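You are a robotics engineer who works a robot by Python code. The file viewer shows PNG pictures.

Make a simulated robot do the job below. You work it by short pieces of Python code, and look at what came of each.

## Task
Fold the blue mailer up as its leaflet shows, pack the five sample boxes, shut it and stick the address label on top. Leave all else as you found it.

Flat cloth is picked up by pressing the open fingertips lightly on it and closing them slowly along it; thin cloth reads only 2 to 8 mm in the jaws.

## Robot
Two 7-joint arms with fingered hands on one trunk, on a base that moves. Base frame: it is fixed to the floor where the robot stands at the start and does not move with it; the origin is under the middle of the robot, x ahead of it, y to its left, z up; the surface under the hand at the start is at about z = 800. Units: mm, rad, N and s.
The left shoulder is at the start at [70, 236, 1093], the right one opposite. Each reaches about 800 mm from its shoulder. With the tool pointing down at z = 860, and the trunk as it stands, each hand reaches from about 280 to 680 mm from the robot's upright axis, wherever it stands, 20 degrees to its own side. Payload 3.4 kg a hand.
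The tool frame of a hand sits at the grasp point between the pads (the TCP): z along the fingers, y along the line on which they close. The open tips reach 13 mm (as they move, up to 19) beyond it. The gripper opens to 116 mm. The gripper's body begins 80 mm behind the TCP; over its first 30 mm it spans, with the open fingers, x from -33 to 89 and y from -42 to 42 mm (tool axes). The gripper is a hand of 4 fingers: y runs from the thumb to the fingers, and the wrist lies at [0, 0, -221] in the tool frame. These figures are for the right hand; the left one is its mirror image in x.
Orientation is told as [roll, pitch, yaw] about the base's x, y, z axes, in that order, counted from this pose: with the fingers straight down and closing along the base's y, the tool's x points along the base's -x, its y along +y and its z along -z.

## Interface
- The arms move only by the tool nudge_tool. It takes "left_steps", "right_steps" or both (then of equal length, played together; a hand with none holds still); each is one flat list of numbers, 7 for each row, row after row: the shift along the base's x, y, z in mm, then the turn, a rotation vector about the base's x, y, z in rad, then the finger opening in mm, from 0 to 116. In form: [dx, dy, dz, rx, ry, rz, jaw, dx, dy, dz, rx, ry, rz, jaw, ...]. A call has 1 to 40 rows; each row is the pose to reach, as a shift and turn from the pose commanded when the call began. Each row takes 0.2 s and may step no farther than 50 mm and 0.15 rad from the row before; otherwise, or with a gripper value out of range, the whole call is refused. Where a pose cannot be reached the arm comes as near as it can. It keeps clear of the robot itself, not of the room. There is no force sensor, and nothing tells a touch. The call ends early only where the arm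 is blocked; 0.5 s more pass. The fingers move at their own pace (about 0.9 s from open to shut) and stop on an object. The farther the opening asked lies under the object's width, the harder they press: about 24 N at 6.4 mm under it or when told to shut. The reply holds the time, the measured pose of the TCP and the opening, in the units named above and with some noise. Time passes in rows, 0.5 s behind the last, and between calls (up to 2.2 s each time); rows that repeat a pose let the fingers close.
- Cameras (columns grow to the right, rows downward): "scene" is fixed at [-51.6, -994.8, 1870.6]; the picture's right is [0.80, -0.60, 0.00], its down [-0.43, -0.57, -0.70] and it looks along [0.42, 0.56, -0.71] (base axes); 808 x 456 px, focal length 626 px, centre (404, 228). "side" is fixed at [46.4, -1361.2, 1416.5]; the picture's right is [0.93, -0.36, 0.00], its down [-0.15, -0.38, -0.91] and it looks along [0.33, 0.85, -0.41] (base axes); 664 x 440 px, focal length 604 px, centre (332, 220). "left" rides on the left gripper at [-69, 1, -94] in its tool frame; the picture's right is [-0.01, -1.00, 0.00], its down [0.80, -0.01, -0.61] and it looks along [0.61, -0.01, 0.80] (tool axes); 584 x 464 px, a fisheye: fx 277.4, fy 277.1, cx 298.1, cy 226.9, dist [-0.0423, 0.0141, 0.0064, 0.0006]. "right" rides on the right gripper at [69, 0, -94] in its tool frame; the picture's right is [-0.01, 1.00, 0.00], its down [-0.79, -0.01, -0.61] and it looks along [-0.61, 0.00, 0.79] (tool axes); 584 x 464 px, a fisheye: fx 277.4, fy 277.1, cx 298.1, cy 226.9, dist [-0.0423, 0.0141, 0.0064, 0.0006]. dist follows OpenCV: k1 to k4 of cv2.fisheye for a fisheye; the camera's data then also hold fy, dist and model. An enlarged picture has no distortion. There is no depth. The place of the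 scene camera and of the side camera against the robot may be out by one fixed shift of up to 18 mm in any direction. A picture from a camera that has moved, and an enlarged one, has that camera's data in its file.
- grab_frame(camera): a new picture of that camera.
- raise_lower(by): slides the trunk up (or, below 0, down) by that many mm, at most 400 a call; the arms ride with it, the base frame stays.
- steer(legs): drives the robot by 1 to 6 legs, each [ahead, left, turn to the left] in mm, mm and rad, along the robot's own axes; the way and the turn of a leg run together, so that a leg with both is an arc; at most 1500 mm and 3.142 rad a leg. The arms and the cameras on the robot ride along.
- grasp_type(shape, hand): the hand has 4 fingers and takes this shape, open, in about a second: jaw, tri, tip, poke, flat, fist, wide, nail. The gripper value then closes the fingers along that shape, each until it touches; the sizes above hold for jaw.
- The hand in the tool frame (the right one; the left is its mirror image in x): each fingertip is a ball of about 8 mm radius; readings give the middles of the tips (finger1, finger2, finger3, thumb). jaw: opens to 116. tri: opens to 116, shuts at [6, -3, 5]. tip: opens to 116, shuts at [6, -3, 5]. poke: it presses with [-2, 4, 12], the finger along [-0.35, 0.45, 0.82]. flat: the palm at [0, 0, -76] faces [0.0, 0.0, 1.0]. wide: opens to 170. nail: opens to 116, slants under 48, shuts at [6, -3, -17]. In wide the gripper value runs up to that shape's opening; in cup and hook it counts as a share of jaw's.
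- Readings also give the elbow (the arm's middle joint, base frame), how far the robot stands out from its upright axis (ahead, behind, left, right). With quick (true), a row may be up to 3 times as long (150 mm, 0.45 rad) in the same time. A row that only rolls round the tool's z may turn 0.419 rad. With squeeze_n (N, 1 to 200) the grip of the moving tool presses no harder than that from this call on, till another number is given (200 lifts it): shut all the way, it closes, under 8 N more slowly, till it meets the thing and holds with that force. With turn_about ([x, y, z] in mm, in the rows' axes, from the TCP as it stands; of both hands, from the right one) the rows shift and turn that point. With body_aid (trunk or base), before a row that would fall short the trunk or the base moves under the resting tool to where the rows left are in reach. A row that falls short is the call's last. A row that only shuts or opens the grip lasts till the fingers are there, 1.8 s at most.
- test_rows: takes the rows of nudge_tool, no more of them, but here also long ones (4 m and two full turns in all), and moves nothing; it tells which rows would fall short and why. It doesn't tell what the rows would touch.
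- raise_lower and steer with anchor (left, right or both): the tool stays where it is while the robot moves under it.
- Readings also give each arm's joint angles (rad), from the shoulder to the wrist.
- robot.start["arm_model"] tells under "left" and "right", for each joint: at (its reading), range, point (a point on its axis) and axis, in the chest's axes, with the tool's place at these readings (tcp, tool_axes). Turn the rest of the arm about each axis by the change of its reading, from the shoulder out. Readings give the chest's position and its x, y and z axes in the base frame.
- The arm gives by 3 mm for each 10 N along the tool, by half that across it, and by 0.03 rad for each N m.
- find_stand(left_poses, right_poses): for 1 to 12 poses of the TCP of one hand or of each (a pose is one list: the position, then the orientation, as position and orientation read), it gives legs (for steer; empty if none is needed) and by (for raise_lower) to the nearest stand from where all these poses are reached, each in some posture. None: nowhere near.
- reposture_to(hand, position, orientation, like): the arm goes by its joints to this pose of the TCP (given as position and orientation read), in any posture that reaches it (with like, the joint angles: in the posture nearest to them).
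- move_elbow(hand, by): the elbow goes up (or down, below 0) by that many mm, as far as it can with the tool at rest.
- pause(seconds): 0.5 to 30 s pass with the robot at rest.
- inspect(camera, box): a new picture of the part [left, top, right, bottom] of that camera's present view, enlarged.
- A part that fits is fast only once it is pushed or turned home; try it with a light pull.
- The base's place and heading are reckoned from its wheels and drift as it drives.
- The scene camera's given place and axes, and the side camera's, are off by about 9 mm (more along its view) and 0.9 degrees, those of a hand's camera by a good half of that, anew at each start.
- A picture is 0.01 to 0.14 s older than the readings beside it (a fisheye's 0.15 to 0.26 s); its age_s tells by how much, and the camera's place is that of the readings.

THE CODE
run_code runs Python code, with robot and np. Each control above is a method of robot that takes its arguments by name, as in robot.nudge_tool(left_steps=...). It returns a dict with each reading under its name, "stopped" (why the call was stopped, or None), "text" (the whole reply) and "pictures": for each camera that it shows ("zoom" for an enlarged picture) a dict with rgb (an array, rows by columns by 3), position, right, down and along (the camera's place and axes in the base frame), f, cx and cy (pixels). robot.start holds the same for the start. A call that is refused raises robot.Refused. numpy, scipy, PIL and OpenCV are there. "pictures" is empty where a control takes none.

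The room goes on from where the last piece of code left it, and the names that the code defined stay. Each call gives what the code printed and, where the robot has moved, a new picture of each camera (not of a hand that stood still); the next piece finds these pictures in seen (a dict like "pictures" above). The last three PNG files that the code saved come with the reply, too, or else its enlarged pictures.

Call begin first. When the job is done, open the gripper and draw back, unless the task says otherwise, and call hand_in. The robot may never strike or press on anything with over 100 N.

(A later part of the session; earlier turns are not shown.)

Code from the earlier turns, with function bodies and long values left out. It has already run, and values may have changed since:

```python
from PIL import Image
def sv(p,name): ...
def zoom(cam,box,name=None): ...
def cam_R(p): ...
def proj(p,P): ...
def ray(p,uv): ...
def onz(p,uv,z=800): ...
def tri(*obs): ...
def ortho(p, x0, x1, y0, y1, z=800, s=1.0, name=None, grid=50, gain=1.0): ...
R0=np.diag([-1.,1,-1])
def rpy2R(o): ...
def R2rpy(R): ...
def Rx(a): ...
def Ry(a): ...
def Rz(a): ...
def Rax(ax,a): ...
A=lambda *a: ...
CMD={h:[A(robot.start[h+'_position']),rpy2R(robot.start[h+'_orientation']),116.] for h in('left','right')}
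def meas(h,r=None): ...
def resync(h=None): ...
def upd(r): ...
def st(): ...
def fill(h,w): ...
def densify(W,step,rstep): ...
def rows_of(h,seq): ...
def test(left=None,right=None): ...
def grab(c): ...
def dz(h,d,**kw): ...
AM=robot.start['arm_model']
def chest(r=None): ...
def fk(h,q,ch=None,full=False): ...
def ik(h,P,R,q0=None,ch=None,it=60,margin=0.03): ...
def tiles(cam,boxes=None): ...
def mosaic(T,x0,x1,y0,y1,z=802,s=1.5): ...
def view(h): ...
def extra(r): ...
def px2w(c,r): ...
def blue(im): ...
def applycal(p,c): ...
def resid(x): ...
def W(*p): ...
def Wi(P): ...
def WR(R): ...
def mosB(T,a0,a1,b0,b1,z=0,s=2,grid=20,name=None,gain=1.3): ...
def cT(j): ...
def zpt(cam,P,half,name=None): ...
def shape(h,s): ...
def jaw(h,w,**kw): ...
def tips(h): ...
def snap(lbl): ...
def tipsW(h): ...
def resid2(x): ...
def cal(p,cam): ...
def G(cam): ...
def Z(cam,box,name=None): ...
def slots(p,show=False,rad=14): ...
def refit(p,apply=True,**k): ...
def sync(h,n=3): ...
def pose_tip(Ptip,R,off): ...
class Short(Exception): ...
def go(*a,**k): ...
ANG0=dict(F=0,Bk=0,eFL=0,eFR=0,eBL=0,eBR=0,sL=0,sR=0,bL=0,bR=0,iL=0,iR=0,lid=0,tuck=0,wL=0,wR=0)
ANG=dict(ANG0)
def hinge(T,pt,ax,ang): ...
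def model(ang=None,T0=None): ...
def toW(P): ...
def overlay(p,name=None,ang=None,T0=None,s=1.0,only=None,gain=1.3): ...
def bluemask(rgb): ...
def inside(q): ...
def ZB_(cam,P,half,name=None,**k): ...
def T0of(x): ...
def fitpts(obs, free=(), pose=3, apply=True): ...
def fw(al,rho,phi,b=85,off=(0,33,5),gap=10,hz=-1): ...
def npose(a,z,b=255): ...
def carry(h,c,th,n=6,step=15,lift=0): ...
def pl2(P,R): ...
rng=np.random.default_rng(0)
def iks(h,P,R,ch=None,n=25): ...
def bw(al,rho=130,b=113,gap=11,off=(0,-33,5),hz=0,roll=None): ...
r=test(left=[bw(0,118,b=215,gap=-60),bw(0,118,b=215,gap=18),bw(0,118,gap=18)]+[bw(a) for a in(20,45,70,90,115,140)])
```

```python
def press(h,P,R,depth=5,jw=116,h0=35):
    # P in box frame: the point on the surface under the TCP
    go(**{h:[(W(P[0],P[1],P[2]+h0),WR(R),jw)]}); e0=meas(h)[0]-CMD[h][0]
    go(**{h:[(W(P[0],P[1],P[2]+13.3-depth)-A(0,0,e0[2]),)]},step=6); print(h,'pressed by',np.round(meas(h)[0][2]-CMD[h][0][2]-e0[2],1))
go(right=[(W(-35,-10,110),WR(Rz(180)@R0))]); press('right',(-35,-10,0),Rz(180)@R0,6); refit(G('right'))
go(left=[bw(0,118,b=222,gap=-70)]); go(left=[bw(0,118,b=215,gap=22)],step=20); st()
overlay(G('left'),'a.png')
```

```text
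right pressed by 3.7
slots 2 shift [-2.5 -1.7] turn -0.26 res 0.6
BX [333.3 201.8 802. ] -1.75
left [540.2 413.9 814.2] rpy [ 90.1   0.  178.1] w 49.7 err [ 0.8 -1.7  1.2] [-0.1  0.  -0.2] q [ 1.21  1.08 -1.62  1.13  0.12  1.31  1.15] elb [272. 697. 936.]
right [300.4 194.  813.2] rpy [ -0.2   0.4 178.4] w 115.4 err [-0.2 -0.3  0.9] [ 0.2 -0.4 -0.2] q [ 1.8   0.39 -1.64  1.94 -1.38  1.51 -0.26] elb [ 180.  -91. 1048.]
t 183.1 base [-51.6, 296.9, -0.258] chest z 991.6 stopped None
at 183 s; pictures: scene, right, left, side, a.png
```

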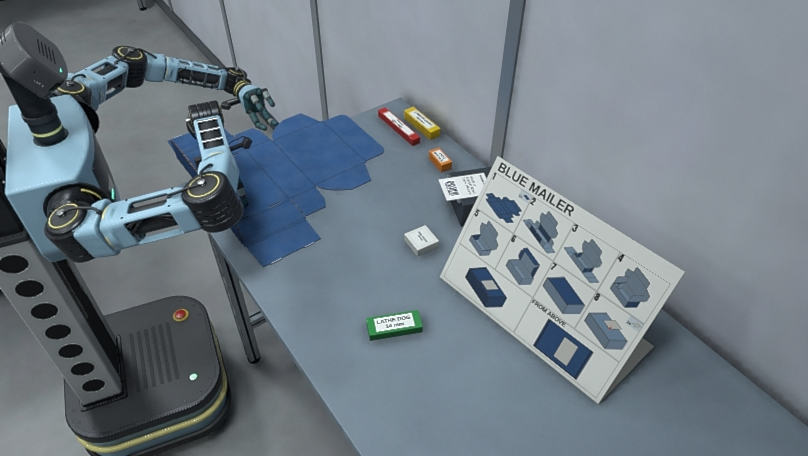

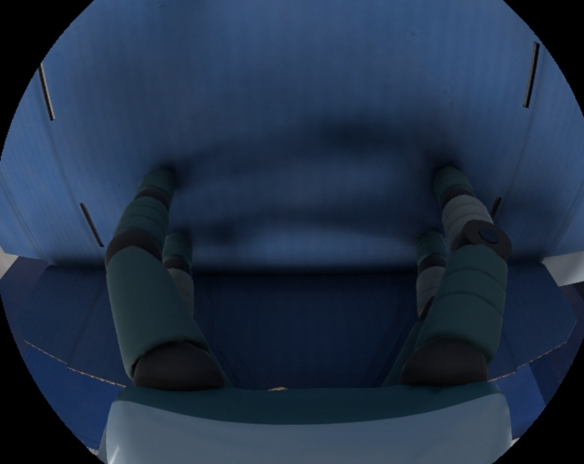

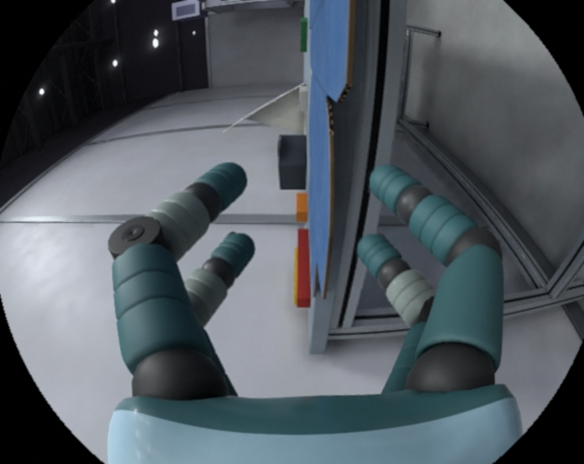

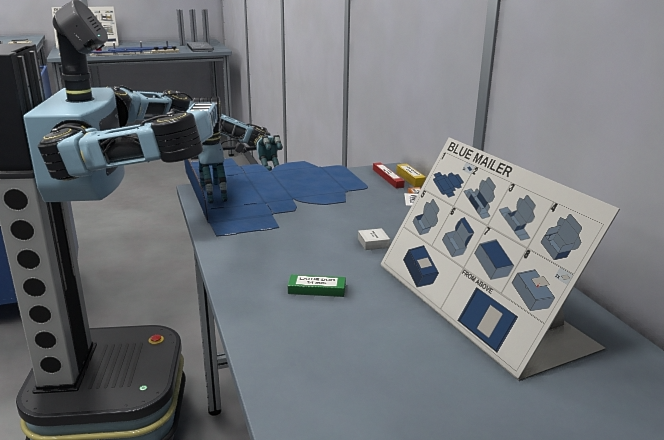

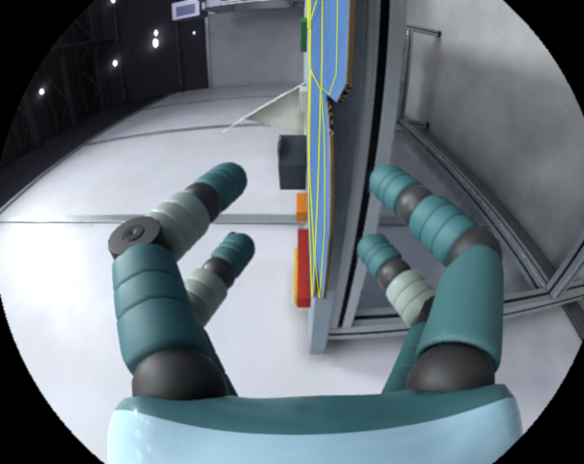

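```python
dz('right',(0,0,-1.5))
go(left=[bw(0,118,b=114,gap=18)],step=15); st()
go(left=[bw(a,118+a*0.1,114) for a in range(0,41,4)],step=12); st(); overlay(G('left'),'a.png',ang={'Bk':40})
```

```text
left [537.3 315.  818.7] rpy [ 90.    0.  178.1] w 49.7 err [1.  0.3 1.7] [-0.   0.  -0.2] q [ 1.25  0.97 -1.64  1.28  0.14  1.06  1.14] elb [291. 670. 932.]
right [300.8 192.1 814.1] rpy [ -0.2   0.3 178.4] w 115.8 err [ 0.2 -2.2  3.3] [ 0.2 -0.3 -0.2] q [ 1.8   0.39 -1.64  1.94 -1.38  1.51 -0.27] elb [ 184.  -89. 1049.]
t 185.8 base [-51.6, 296.9, -0.26] chest z 990.9 stopped None
left [498.8 316.6 897.3] rpy [ 89.9  39.8 178.2] w 49.7 err [1.1 0.8 0. ] [0.1 0.2 0. ] q [ 1.31  1.17 -1.52  1.62  0.04  0.91  0.64] elb [259. 711. 955.]
right [302.2 193.2 815.5] rpy [  0.    0.4 178.3] w 114.9 err [ 1.6 -1.1  4.7] [-0.  -0.4 -0.2] q [ 1.8   0.4  -1.64  1.94 -1.38  1.51 -0.26] elb [ 184.  -89. 1049.]
t 188.6 base [-51.6, 296.9, -0.26] chest z 990.9 stopped None
at 189 s; pictures: scene, left, side, a.png
```

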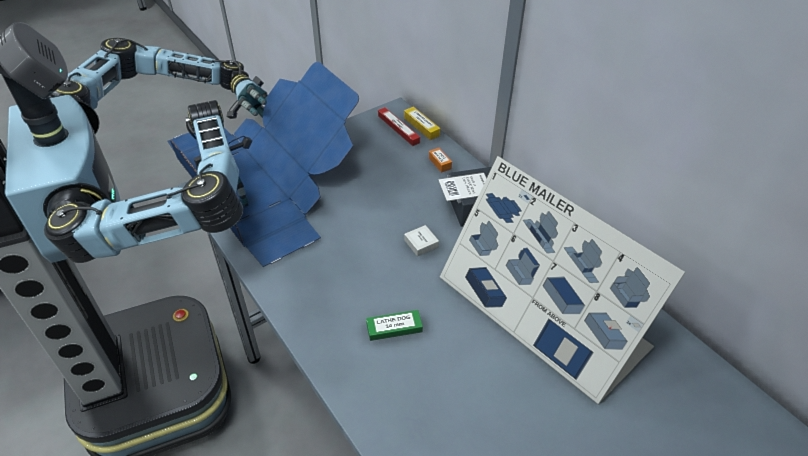

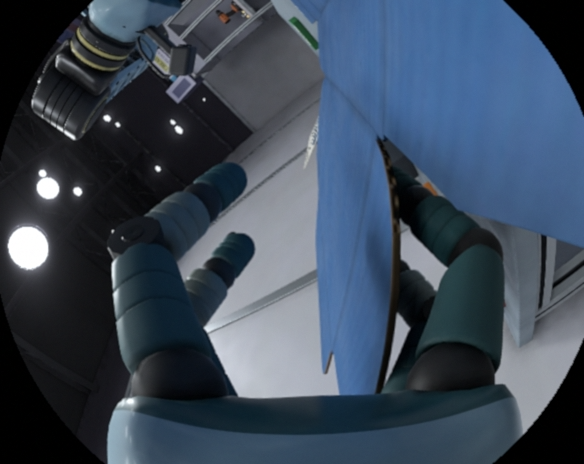

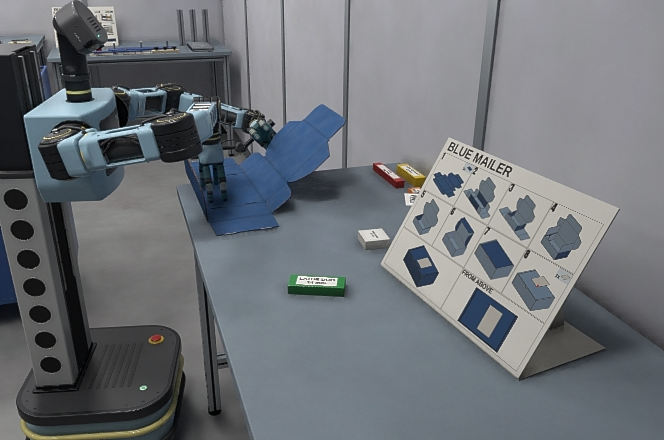

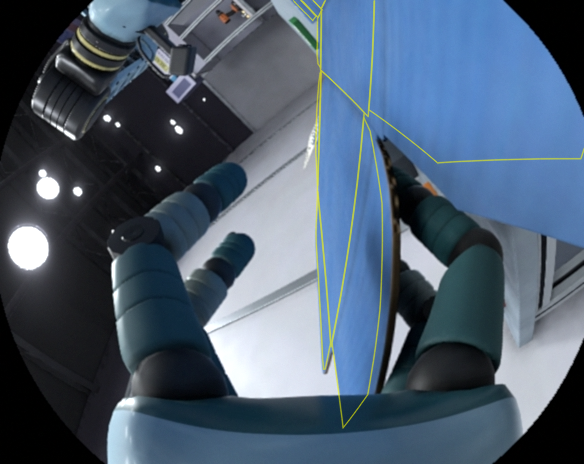

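```python
go(left=[bw(a,122+(a-40)*0.1,115) for a in range(45,86,5)],step=12); st(); pr=G('right'); refit(pr)
Image.fromarray(np.hstack([overlay(G('left'),ang={'Bk':85}),overlay(pr,ang={'Bk':85})])).save('a.png'); ZB_('side',W(40,0,130),100,'b.png',ang={'Bk':85})
```

```text
left [408.2 318.7 929.7] rpy [ 89.1  85.  177.5] w 49.7 err [ 0.7 -0.9 -0.2] [ 0.1 -0.   0.2] q [ 1.19  1.45 -1.36  2.07  0.02  0.73 -0.1 ] elb [197. 753. 971.]
right [300.4 193.4 814.6] rpy [-1.000e-01  2.000e-01  1.785e+02] w 115.6 err [-0.2 -0.9  3.8] [ 0.1 -0.2  0. ] q [ 1.8   0.4  -1.64  1.94 -1.38  1.51 -0.27] elb [ 182.  -93. 1047.]
t 191.2 base [-51.6, 296.9, -0.26] chest z 990.9 stopped None
slots 2 shift [ 0.2 -0.7] turn 0.24 res 0.9
BX [333.4 201.1 802. ] -1.51
at 191 s; pictures: scene, left, side, a.png, b.png
```

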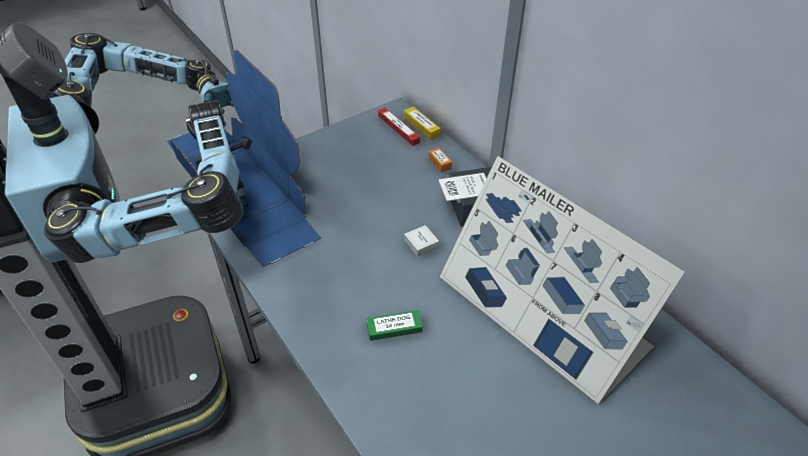

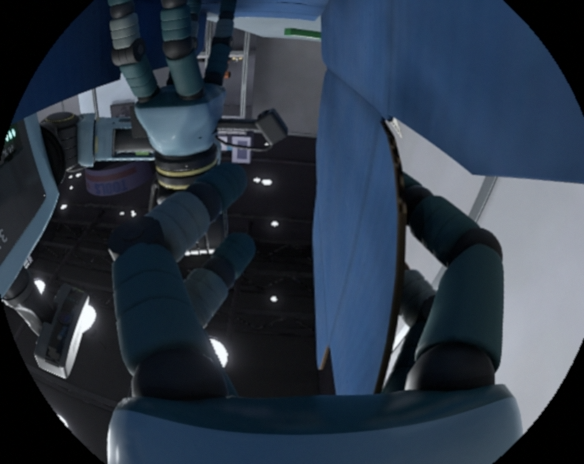

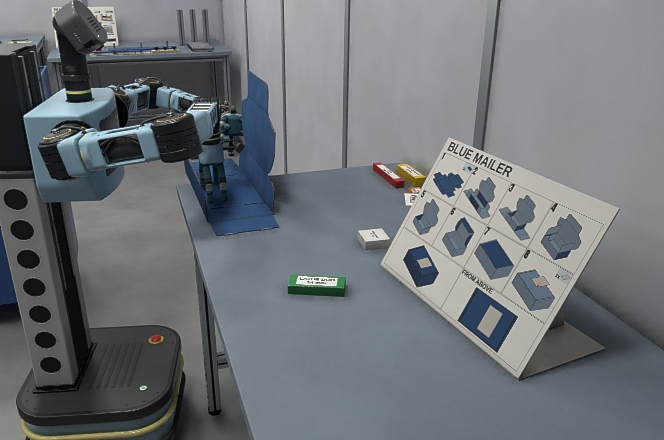

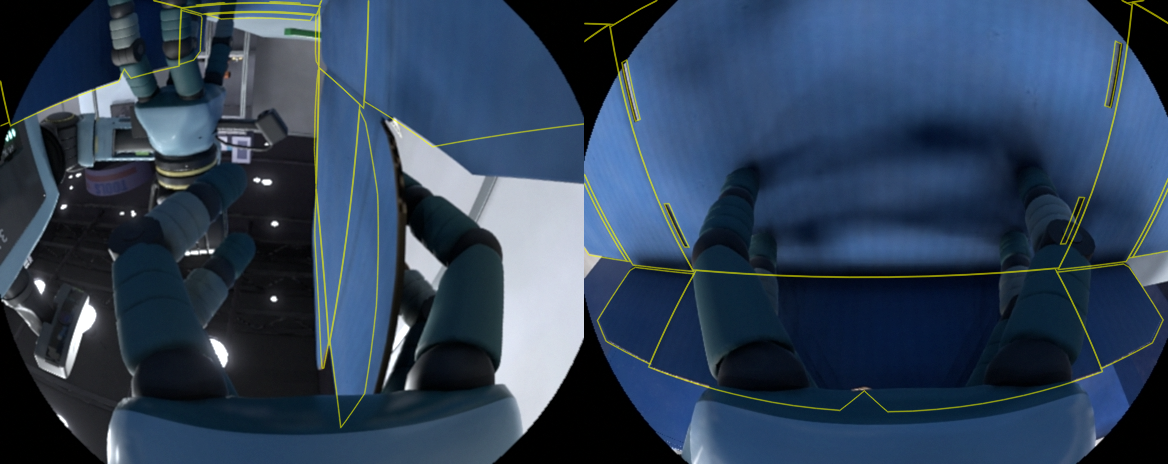

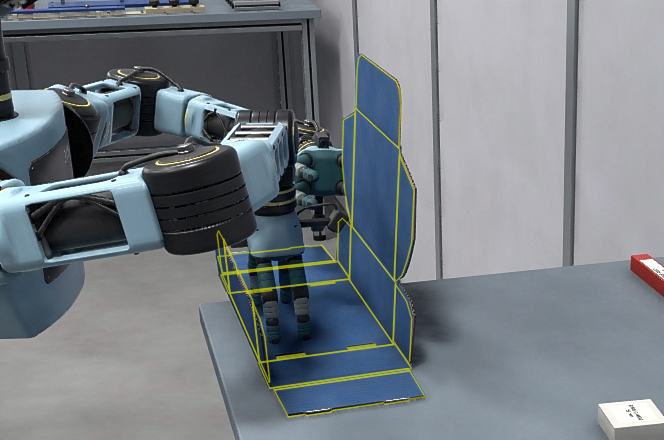

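```python
go(left=[bw(a,124,115) for a in range(80,37,-7)],step=15)
go(right=[(W(-20,-10,120),)]); go(right=[(W(-10,-120,120),WR(Rz(140)@R0)),(W(0,-248,120),WR(Rz(90)@R0))]); refit(G('right'))
press('right',(0,-248,0),Rz(90)@R0,10); st(); refit(G('right'))
r=test(left=[bw(a,130,115) for a in(60,90,115,142)])
```

```text
slots 2 shift [3.3 4.4] turn -0.02 res 0.2
BX [336.8 205.4 802. ] -1.53
right pressed by 8.0
left [503.7 316.8 895.9] rpy [ 90.   38.2 178.2] w 49.5 err [1.5 0.1 0.2] [-0.  -0.2 -0.2] q [ 1.27  1.16 -1.48  1.59  0.02  0.92  0.67] elb [262. 706. 955.]
right [330.6 -43.8 813.3] rpy [-0.2  0.1 88.5] w 114.3 err [ 0.4 -1.3  3.6] [-0.1 -0.2  0.1] q [ 1.85  0.99 -1.77  1.88 -1.42  1.55  0.64] elb [  64. -198. 1034.]
t 202.4 base [-51.6, 296.9, -0.258] chest z 993.4 stopped None
slots 2 shift [-1.4 -1.7] turn -0.17 res 0.1
BX [335.4 203.7 802. ] -1.7
every row is in reach
left fingertips at the last pose, as now bent (base frame): [[299.0, 319.0, 828.0], [269.0, 320.0, 851.0], [310.0, 319.0, 903.0], [340.0, 318.0, 880.0]]
at 202 s; pictures: scene, right, left, side
```

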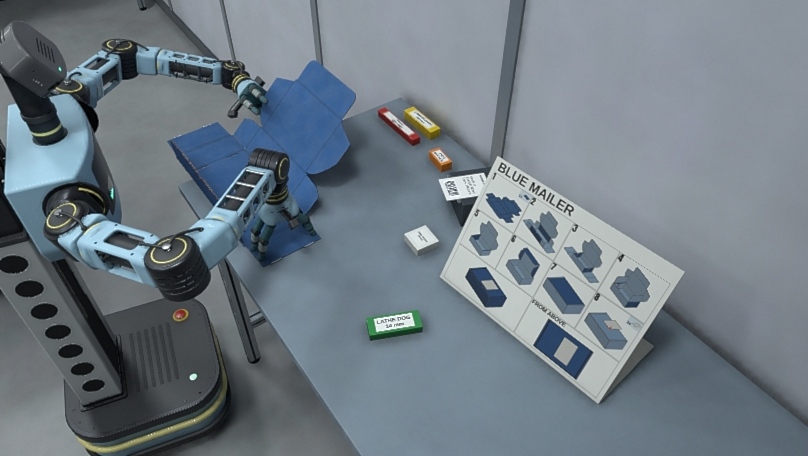

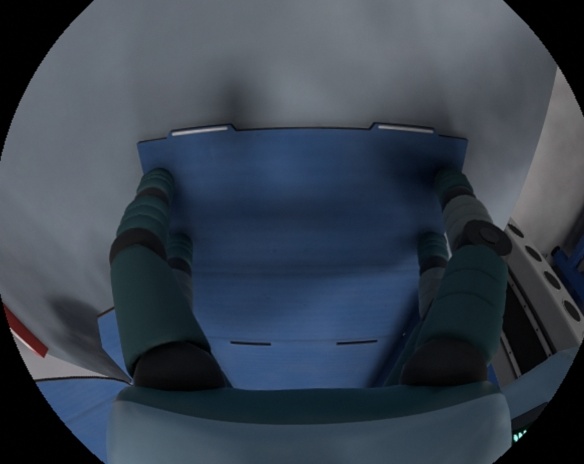

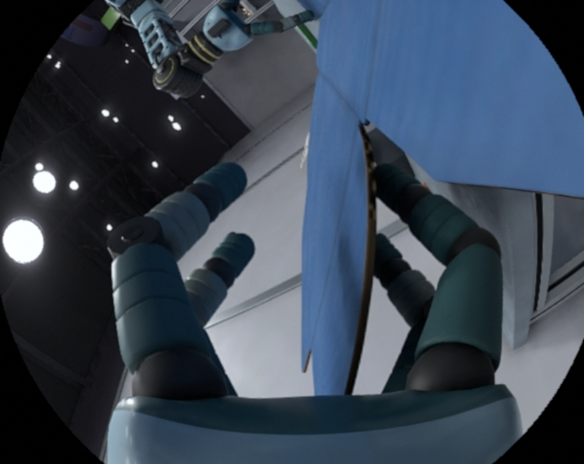

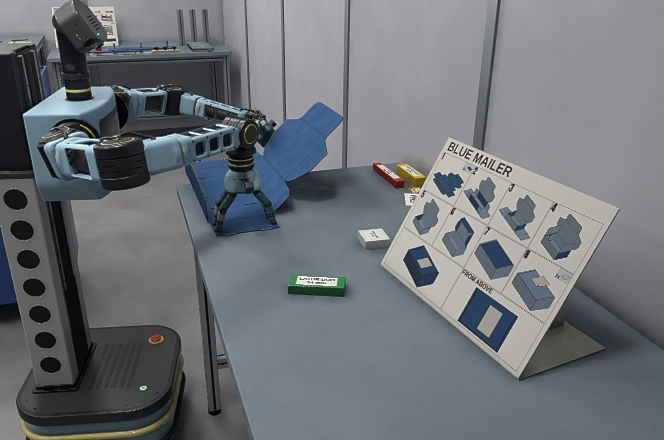

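```python
def bw2(a,**k): 
    P,R=bw(a,k.pop('rho',126),115,off=(0,-26,5),**k); return (P,R,36)
go(left=[bw2(a) for a in range(45,111,6)],step=14); pr=G('right'); refit(pr)
go(left=[bw2(a) for a in range(114,135,4)],step=12); st(); pr=G('right'); refit(pr)
zs=ZB_('side',W(0,0,110),100,'a.png',ang={'Bk':130,'lid':10}); overlay(G('left'),'b.png',ang={'Bk':130,'lid':10})
```

```text
slots 2 shift [-4.8  1.1] turn 1.34 res 0.3
BX [330.7 204.9 802. ] -0.36
left [316.1 324.6 884.1] rpy [-90.1  45.9  -0.2] w 35.3 err [ 1.5 -0.4  1.9] [-0.  -0.1  0.2] q [ 0.97  1.67 -1.42  2.39  0.22  0.63 -1.39] elb [146. 775. 994.]
right [330.  -43.4 813.7] rpy [-0.1  0.1 88.9] w 115.1 err [-0.2 -0.9  4. ] [-0.1 -0.1  0.4] q [ 1.87  0.98 -1.8   1.87 -1.4   1.55  0.64] elb [  68. -196. 1040.]
t 207.7 base [-51.6, 296.9, -0.258] chest z 991.8 stopped None
slots 2 shift [ 1.6 -0. ] turn -0.13 res 0.0
BX [332.3 204.9 802. ] -0.5
at 208 s; pictures: scene, left, side, a.png, b.png
```

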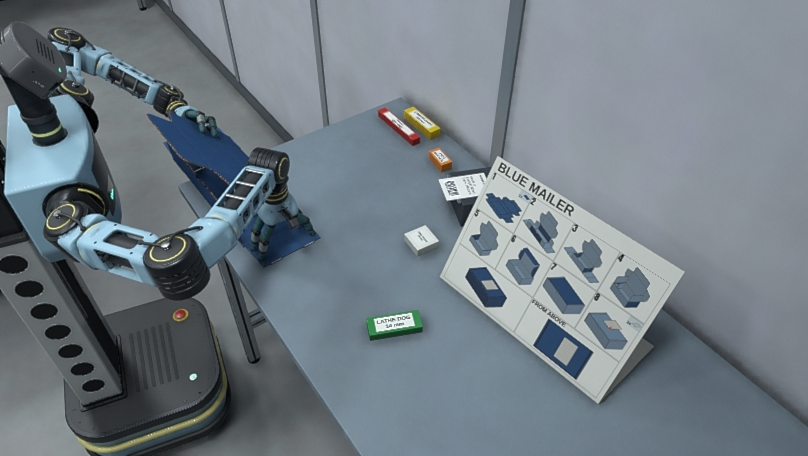

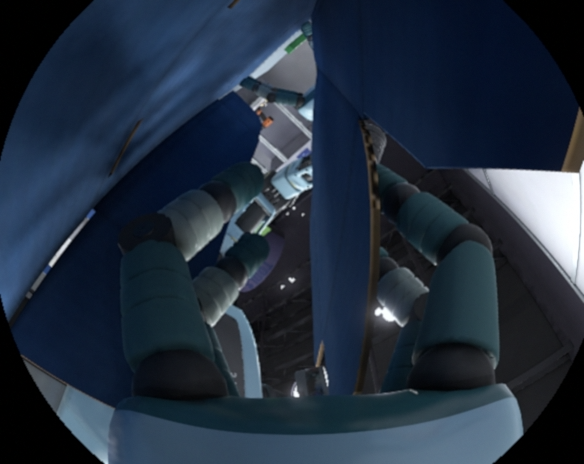

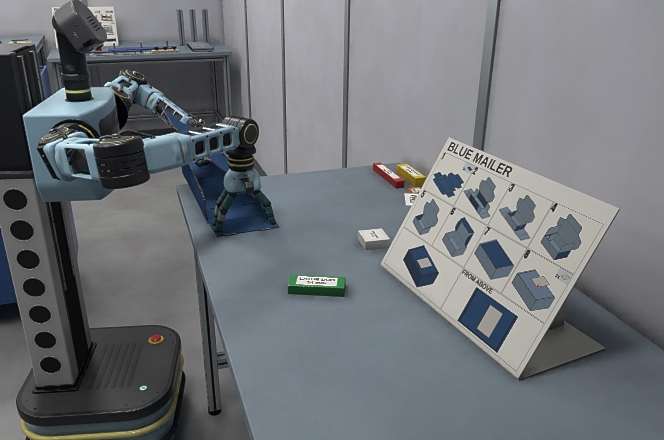

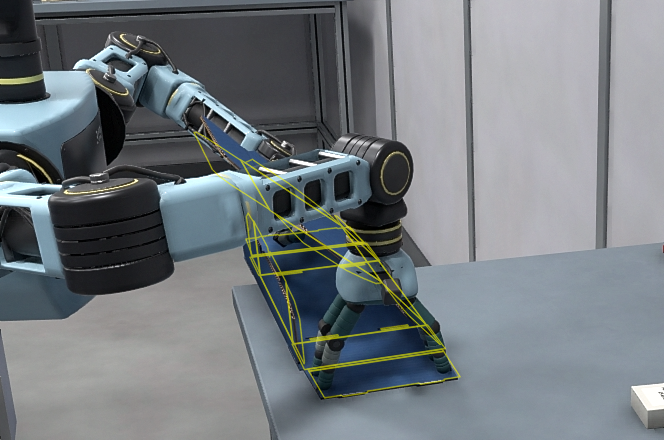

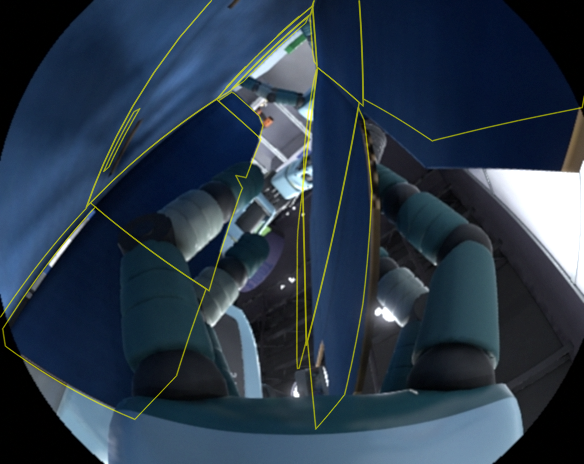

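```python
go(left=[bw2(a) for a in range(128,85,-7)]+[bw2(80,gap=16)],step=14); upd(robot.pause(seconds=1)); pr=G('right'); refit(pr)
pl=G('left'); Image.fromarray(np.hstack([overlay(pl,ang={'Bk':85}),overlay(pr,ang={'Bk':85})])).save('a.png'); zs=ZB_('side',W(40,0,130),100,'b.png',ang={'Bk':85})
```

```text
slots 2 shift [0.1 0.4] turn -0.12 res 0.3
BX [332.5 205.3 802. ] -0.61
at 213 s; pictures: scene, left, side, a.png, b.png
```

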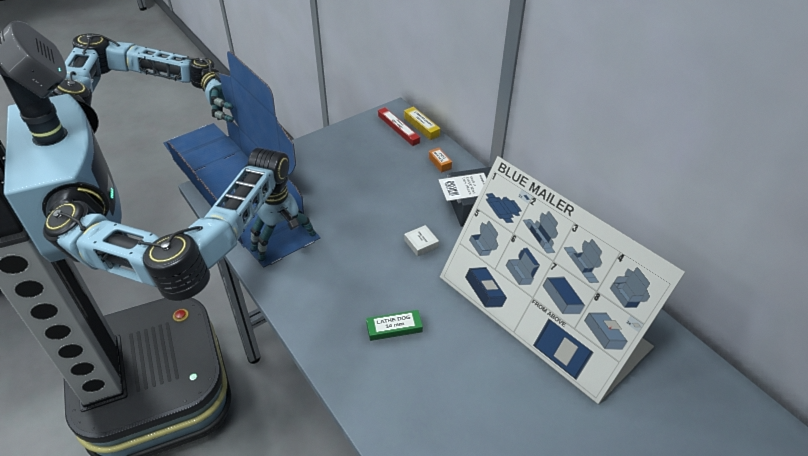

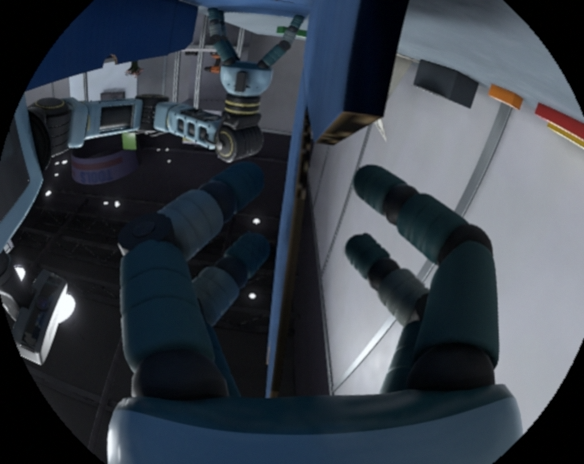

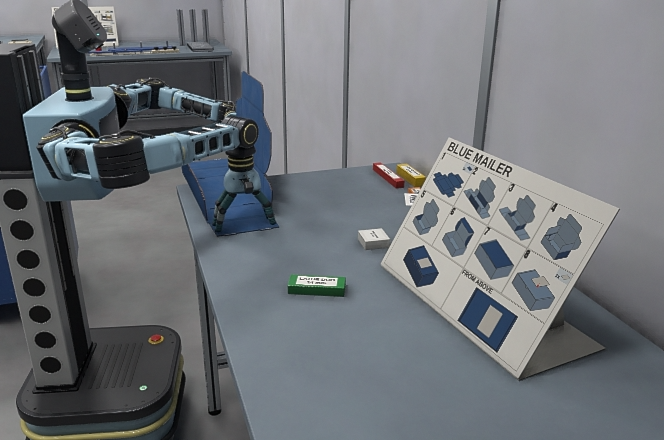

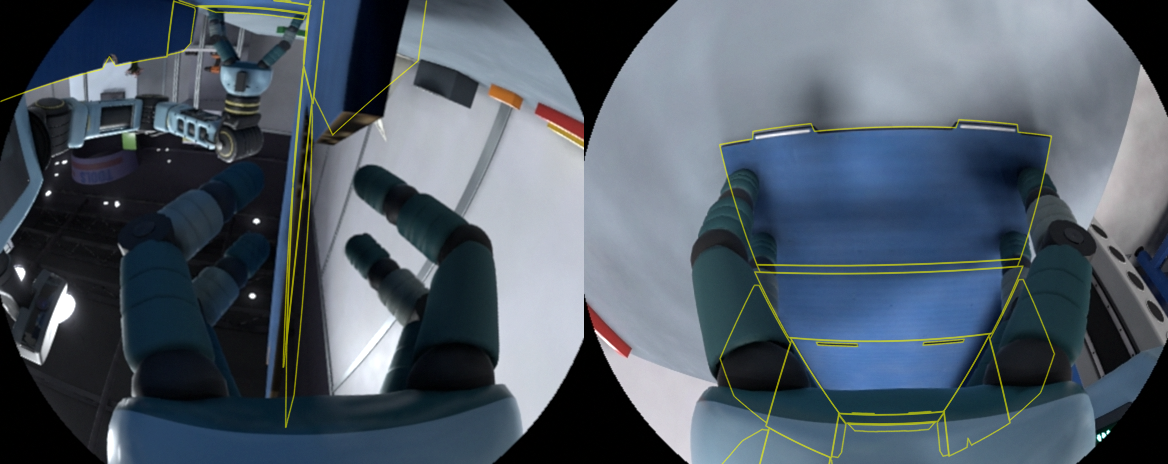

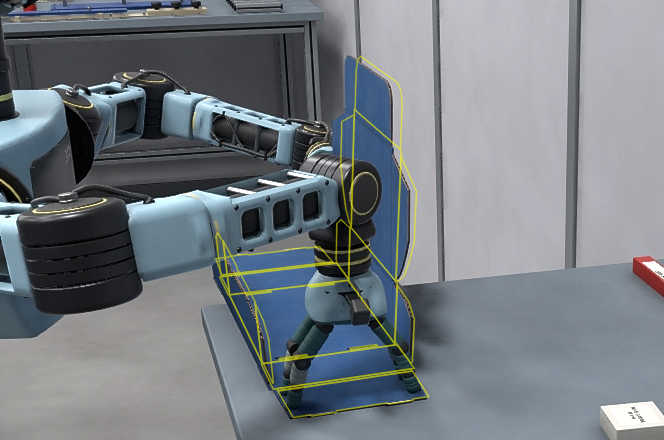

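```python
def bw2(a,**k): 
    P,R=bw(a,k.pop('rho',128),k.pop('b',119),off=(0,-26,5),**k); return (P,R,36)
go(left=[bw2(a) for a in range(88,137,6)]+[bw2(139.5)],step=14)
go(left=[bw2(a) for a in range(132,89,-7)]+[bw2(88,gap=24)],step=14)
go(left=[bw2(88,gap=24,b=215)],step=20); upd(robot.pause(seconds=1)); pr=G('right'); refit(pr)
pl=G('left'); overlay(pl,'a.png',ang={'Bk':90}); zs=ZB_('side',W(40,0,130),100,'b.png',ang={'Bk':90})
```

```text
slots 2 shift [-0.4 -0.2] turn 0.09 res 0.8
BX [332.1 205.1 802. ] -0.52
at 222 s; pictures: scene, left, side, a.png, b.png
```

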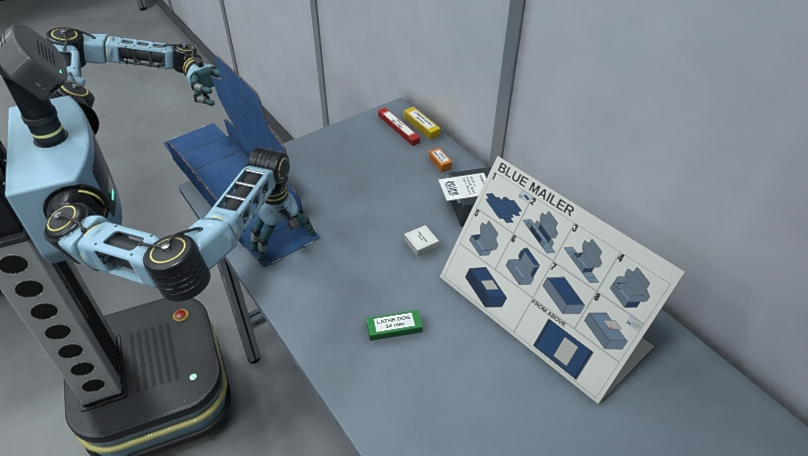

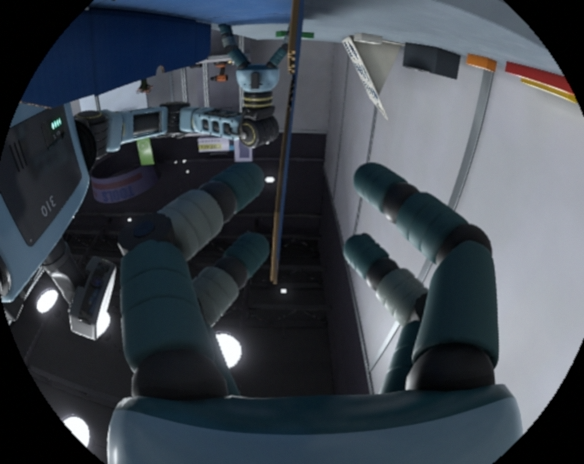

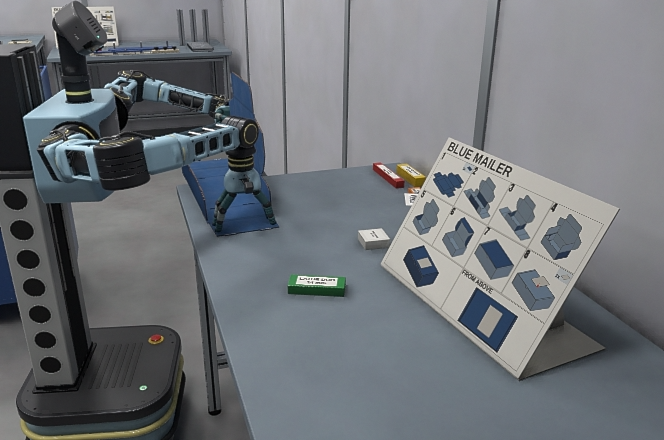

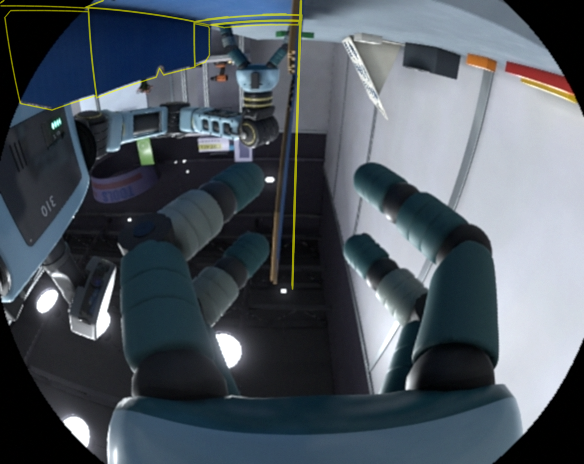

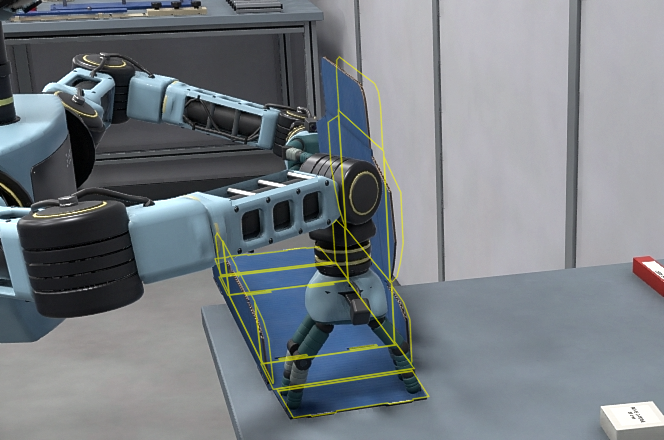

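```python
def lw(al,rho=95,b=113,hp=(80.5,79),d=0):
    r=A(np.cos(np.radians(al)),0,np.sin(np.radians(al))); n=A(np.sin(np.radians(al)),0,-np.cos(np.radians(al)))
    R=WR(Ry(-al)@Rx(-90)@Rz(180)@R0); return (pose_tip(W(*(A(hp[0],b,hp[1])+rho*r+(1.5+d)*n)),R,(0,0,5)),R)
go(left=[lw(95,b=215)+(36,)]); go(left=[lw(95)],step=20); jaw('left',7)
go(left=[lw(a) for a in range(90,55,-5)],step=10); st(); zs=ZB_('side',W(40,0,130),100,'a.png',ang={'Bk':90,'lid':-25})
go(left=[lw(a) for a in range(65,81,5)],step=10); jaw('left',40); go(left=[lw(80,b=215)],step=20)
pl=G('left'); overlay(pl,'c.png',ang={'Bk':90,'lid':-10}); zs=ZB_('side',W(40,0,130),100,'b.png',ang={'Bk':90,'lid':-10})
```

```text
left [462.  321.7 963.2] rpy [ 90.1  59.9 179.5] w 8.2 err [-0.4 -0.2  0.7] [-0.   0.1 -0.1] q [ 1.12  1.32 -1.14  1.86 -0.13  0.8   0.56] elb [229. 735. 958.]
right [329.9 -43.3 813.7] rpy [-0.1  0.2 88.6] w 115.5 err [-0.3 -0.8  4. ] [-0.2 -0.1  0.1] q [ 1.88  0.98 -1.79  1.88 -1.4   1.55  0.64] elb [  61. -195. 1037.]
t 227.9 base [-51.6, 296.9, -0.26] chest z 988.3 stopped None
at 232 s; pictures: scene, left, side, a.png, c.png, b.png
```

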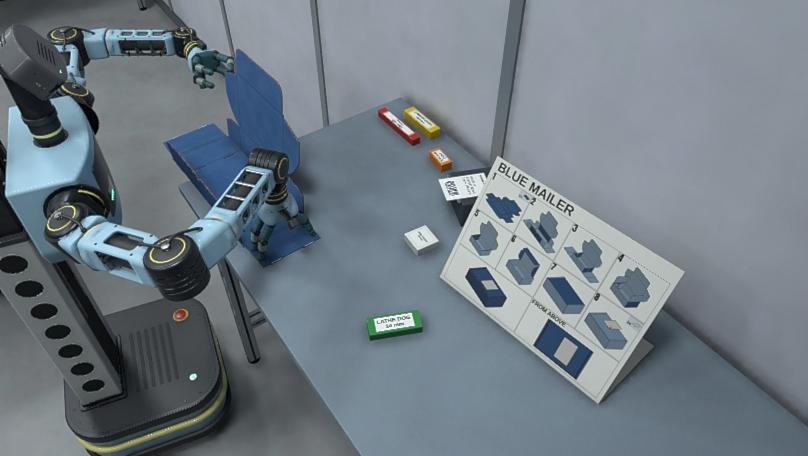

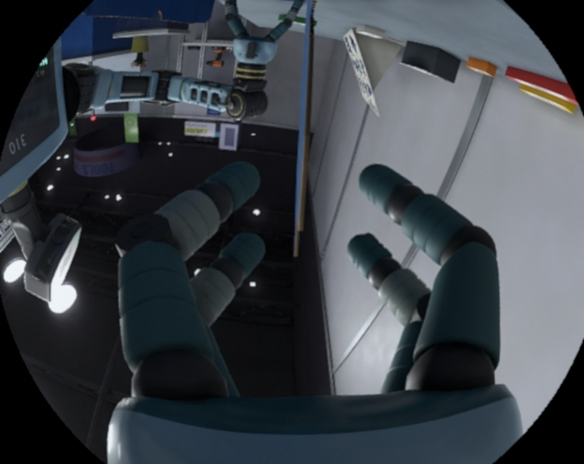

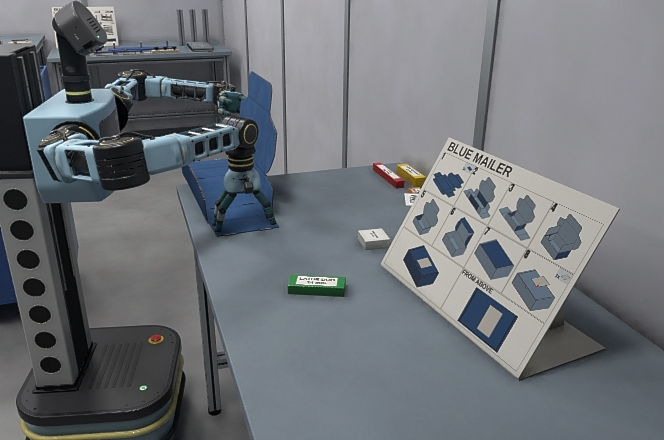

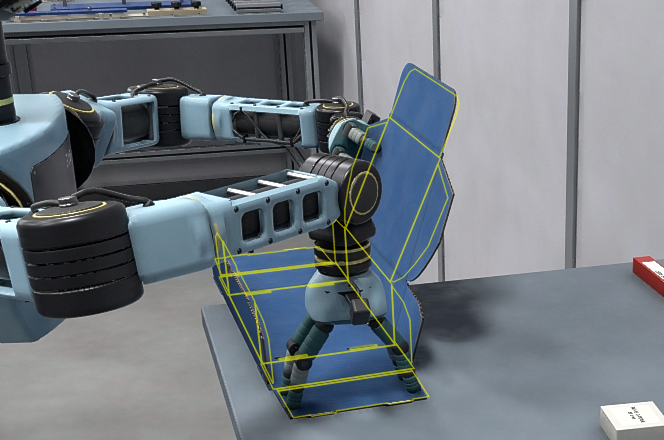

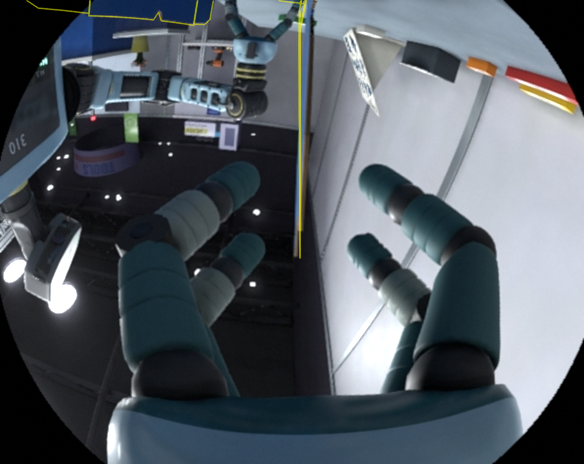

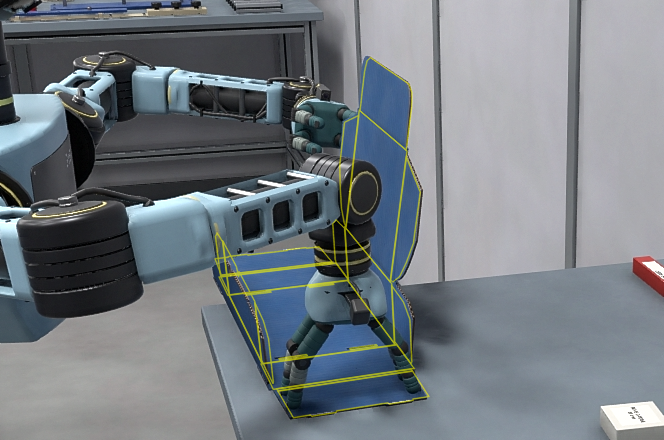

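```python
ANG.update(Bk=88,lid=-6,F=89)
def handmodel(h,w):
    C=[];Rr=[];L=[]
    for sx in(1,-1):
        for sy in(1,-1):
            b=A(29.5,-81); t=A(max(w,-3)/2+8,4.6); d=t-b; D=np.linalg.norm(d); a=(48**2-47**2+D*D)/(2*D); hh=np.sqrt(max(48**2-a*a,0)); k=b+d*a/D+hh*A(d[1],-d[0])/D
            for s in np.linspace(0,1,9): q=t*(1-s)+k*s; C.append([sx*19,sy*q[0],q[1]]); Rr.append(8+2*s); L.append('tip' if s==0 else 'dist')
            for s in np.linspace(0,1,6)[1:]: q=k*(1-s)+b*s; C.append([sx*19,sy*q[0],q[1]]); Rr.append(10.5); L.append('prox')
    for x in(-21,0,21):
        for y in(-30,-10,10,30):
            for z in(-88,-108): C.append([x,y,z]); Rr.append(12.5); L.append('body')
    for z in(-135,-160,-185): C.append([0,0,z]); Rr.append(35); L.append('wrist')
    C.append([0,0,-221]); Rr.append(52); L.append('wrist')
    m=1 if h=='right' else -1
    for x,z in((45,-112),(66,-95),(77,-105),(76,-92)): C.append([m*x,0,z]); Rr.append(13); L.append('cam')
    for z in(-98,-120): C.append([-m*42,0,z]); Rr.append(14); L.append('aux')
    return np.array(C),np.array(Rr),np.array(L)
FLAT={n:P[:,:2].copy() for n,P in model(ANG0).items() if not n.startswith('slot')}
def poly_d(poly,Q):
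    a=poly; b=np.roll(poly,-1,0); e=b-a; v=Q[:,None,:]-a[None]; t=np.clip((v*e).sum(-1)/(e*e).sum(-1),0,1); d=np.linalg.norm(v-t[...,None]*e,axis=-1).min(1)
    cr=((a[:,1]>Q[:,None,1])!=(b[:,1]>Q[:,None,1]))&(Q[:,None,0]<a[:,0]+(Q[:,None,1]-a[:,1])*e[:,0]/np.where(e[:,1]==0,1e-9,e[:,1]))
    return np.where(cr.sum(1)%2==1,0,d)
def clear(h,Pb,Rb,w,ang=None,names=None):
    # Pb,Rb in the box frame
    C,Rr,L=handmodel(h,w); X=C@Rb.T+Pb; model(ang); out={}
    for n in (names or FLAT):
        T=model.Ts[n]; Q=(X-T[:3,3])@T[:3,:3]; d=np.hypot(poly_d(FLAT[n],Q[:,:2]),np.maximum(np.abs(Q[:,2]+1.5)-1.5,0))-Rr; i=d.argmin(); out[n]=(float(d[i]),L[i],Q[i])
    if not names: d=X[:,2]+3-Rr; i=d.argmin(); out['table']=(float(d[i]),L[i],X[i])
    return out
def contact(h,Pb,Rb,w,ang,name,nrm,want=0):
    # slide the hand along nrm (from far outside) until it just touches the panel
    s=60.
    for i in range(60):
        d=clear(h,Pb+s*nrm,Rb,w,ang,[name])[name][0]-want
        if abs(d)<0.1 or s<-40: break
        s-=d
    return Pb+s*nrm
def rep(h,Pb,Rb,w,ang=None,lim=8,tag=''):
    c=clear(h,Pb,Rb,w,ang); print(tag,np.round(Pb),{n:(round(v[0],1),str(v[1]))+((np.round(v[2][:2]).tolist(),) if v[0]<1 else ()) for n,v in c.items() if v[0]<lim})
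def BW(Pb,Rb,w=None): return (W(*Pb),WR(Rb),w)
def ear(side,fb,eps,back=0,r=46,z=42):
    s=1 if side=='L' else -1; h='left' if s>0 else 'right'; sa=-1 if fb=='F' else 1; name='e'+fb+side
    e=np.radians(eps); u=A(-sa*np.sin(e),s*np.cos(e),0); n=A(sa*np.cos(e),s*np.sin(e),0); H=A(sa*81.5,s*122.5,0)
    if fb=='F':
        Rb=Rz(-s*eps)@(Rz(180) if s>0 else np.eye(3))@R0; P=H+u*r+A(0,0,62+5)
    else:
        yaw=np.interp(eps,[0,70,132],[-12,0,38])
        Rb=Rz(s*yaw)@Rx(-s*48)@(Rz(180) if s>0 else np.eye(3))@R0
        P=H+u*np.interp(eps,[0,45,90,132],[62,56,46,46])+A(0,0,z)
    P=contact(h,P,Rb,0,{name:eps},name,n,back)
    return P,Rb
for fb in 'FB':
    for e in(0,30,60,90,110,128): rep('left',*ear('L',fb,e),0,{'e'+fb+'L':e,**({'eFL':84} if fb=='B' else {})},tag=fb+str(e))
```

```text
F0 [-113.  168.   67.] {'eFL': (0.0, 'dist', [-154.0, 154.0])}
F30 [-86. 178.  67.] {'eFL': (0.0, 'dist', [-158.0, 151.0])}
F60 [-57. 173.  67.] {'eFL': (0.0, 'dist', [-158.0, 151.0])}
F90 [-36. 153.  67.] {'eFL': (0.0, 'dist', [-158.0, 151.0])}
F110 [-28. 135.  67.] {'eFL': (0.0, 'dist', [-158.0, 151.0])}
F128 [-27. 118.  67.] {'eFL': (0.0, 'dist', [-158.0, 151.0])}
B0 [115. 184.  42.] {'eBL': (0.0, 'dist', [150.0, 185.0])}
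B30 [ 81. 189.  42.] {'eBL': (0.0, 'tip', [126.0, 186.0])}
B60 [ 50. 174.  42.] {'eBL': (0.0, 'tip', [125.0, 189.0])}
B90 [ 36. 146.  42.] {'eBL': (-0.0, 'tip', [124.0, 187.0])}
B110 [ 31. 126.  42.] {'eFL': (2.2, 'dist'), 'eBL': (0.0, 'tip', [124.0, 188.0])}
B128 [ 33. 110.  42.] {'eFL': (-9.7, 'dist', [-117.0, 198.0]), 'eBL': (0.0, 'tip', [125.0, 151.0])}
at 232 s; pictures: none, as the robot has not moved
```

```python
go(right=[(W(0,-248,125),)]); go(right=[(W(-12,-140,125),WR(Rz(45)@R0)),(W(-12,-40,125),WR(R0))]); sync('right',2)
refit(G('right')); press('right',(-12,-40,0),R0,8); pr=G('right'); refit(pr); overlay(pr,'a.png')
P,Rb=ear('L','B',0,back=12)
go(left=[(W(110,260,130),WR(Rb),0),BW(P+A(0,40,20),Rb,0)]); jaw('left',0); sync('left',2); go(left=[BW(P,Rb)],step=15); st()
overlay(G('left'),'b.png')
```

```text
slots 3 shift [-1.4 -0.5] turn 0.25 res 0.4
BX [330.6 204.6 802. ] -0.27
right pressed by 6.3
slots 2 shift [0.3 0.8] turn -0.52 res 0.5
BX [330.9 205.4 802. ] -0.79
left [461.5 387.7 842.8] rpy [ 4.800e+01 -1.000e-01  1.672e+02] w 0.0 err [ 0.8 -0.4 -1.2] [ 0.   0.1 -0. ] q [ 1.07  1.2  -0.95  1.7  -0.98  1.35  2.02] elb [250. 720. 946.]
right [318.7 166.7 813.5] rpy [-0.2 -0.2 -0.1] w 115.3 err [0.3 2.1 8.4] [-0.2 -0.2  0.2] q [ 2.05  0.41 -1.91  1.91 -1.19  1.31  2.69] elb [ 160.  -90. 1102.]
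t 248.4 base [-51.6, 296.9, -0.258] chest z 988.9 stopped None
at 248 s; pictures: scene, right, left, side, a.png, b.png
```

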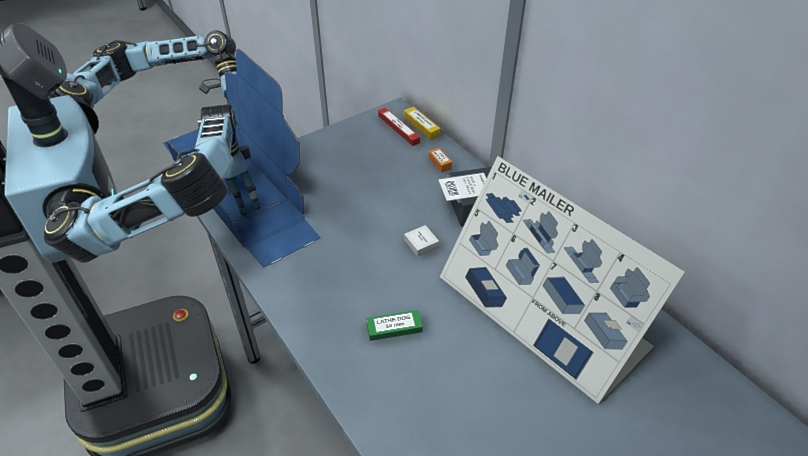

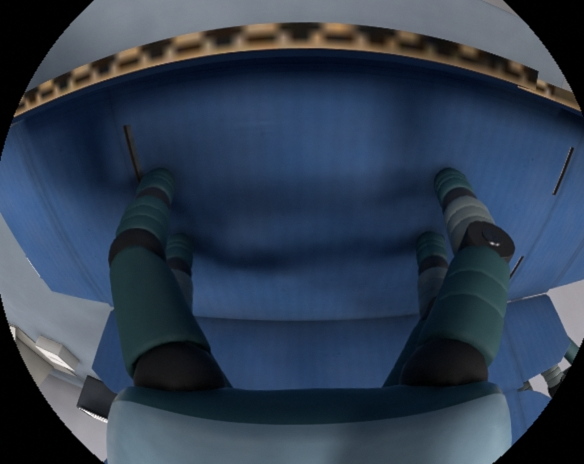

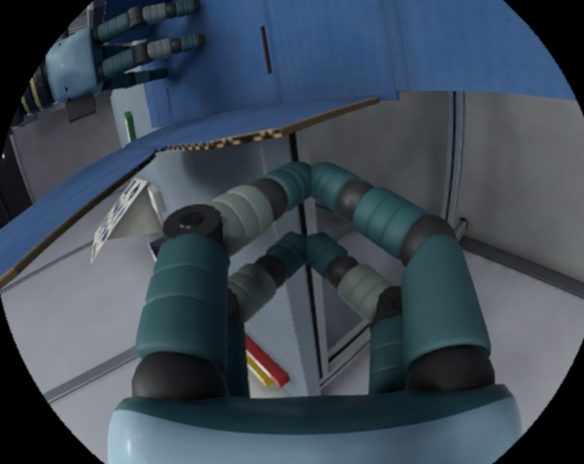

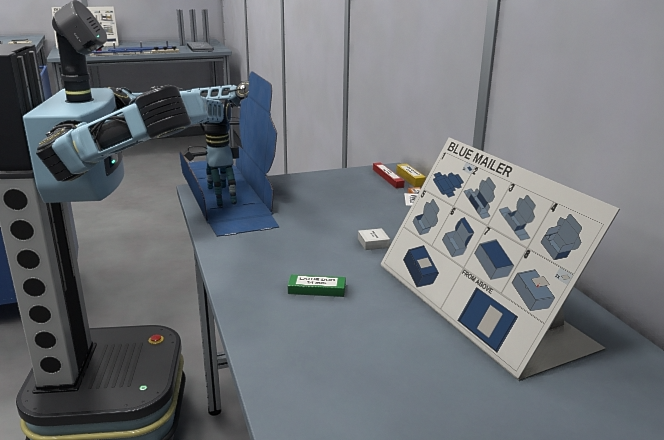

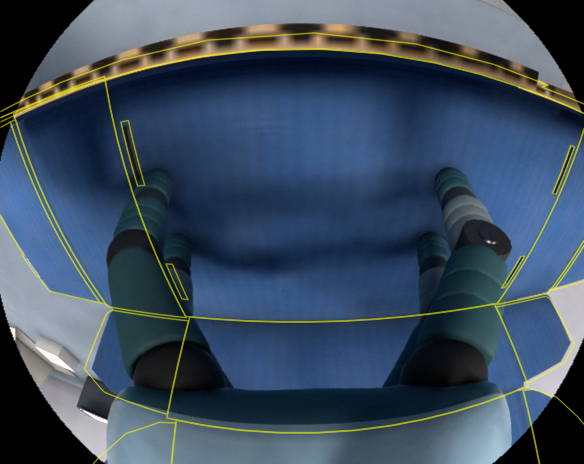

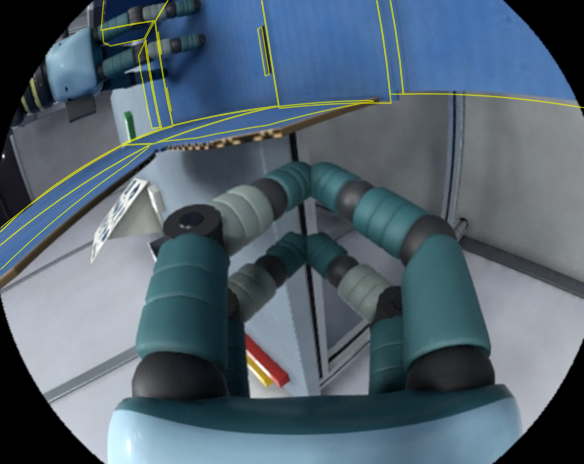

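```python
z1=Z('left',[120,40,420,200]); overlay(z1,'a.png',s=1.5)
z2=Z('right',[440,260,584,420]); overlay(z2,'b.png')
```

```text
at 248 s; pictures: a.png, b.png
```

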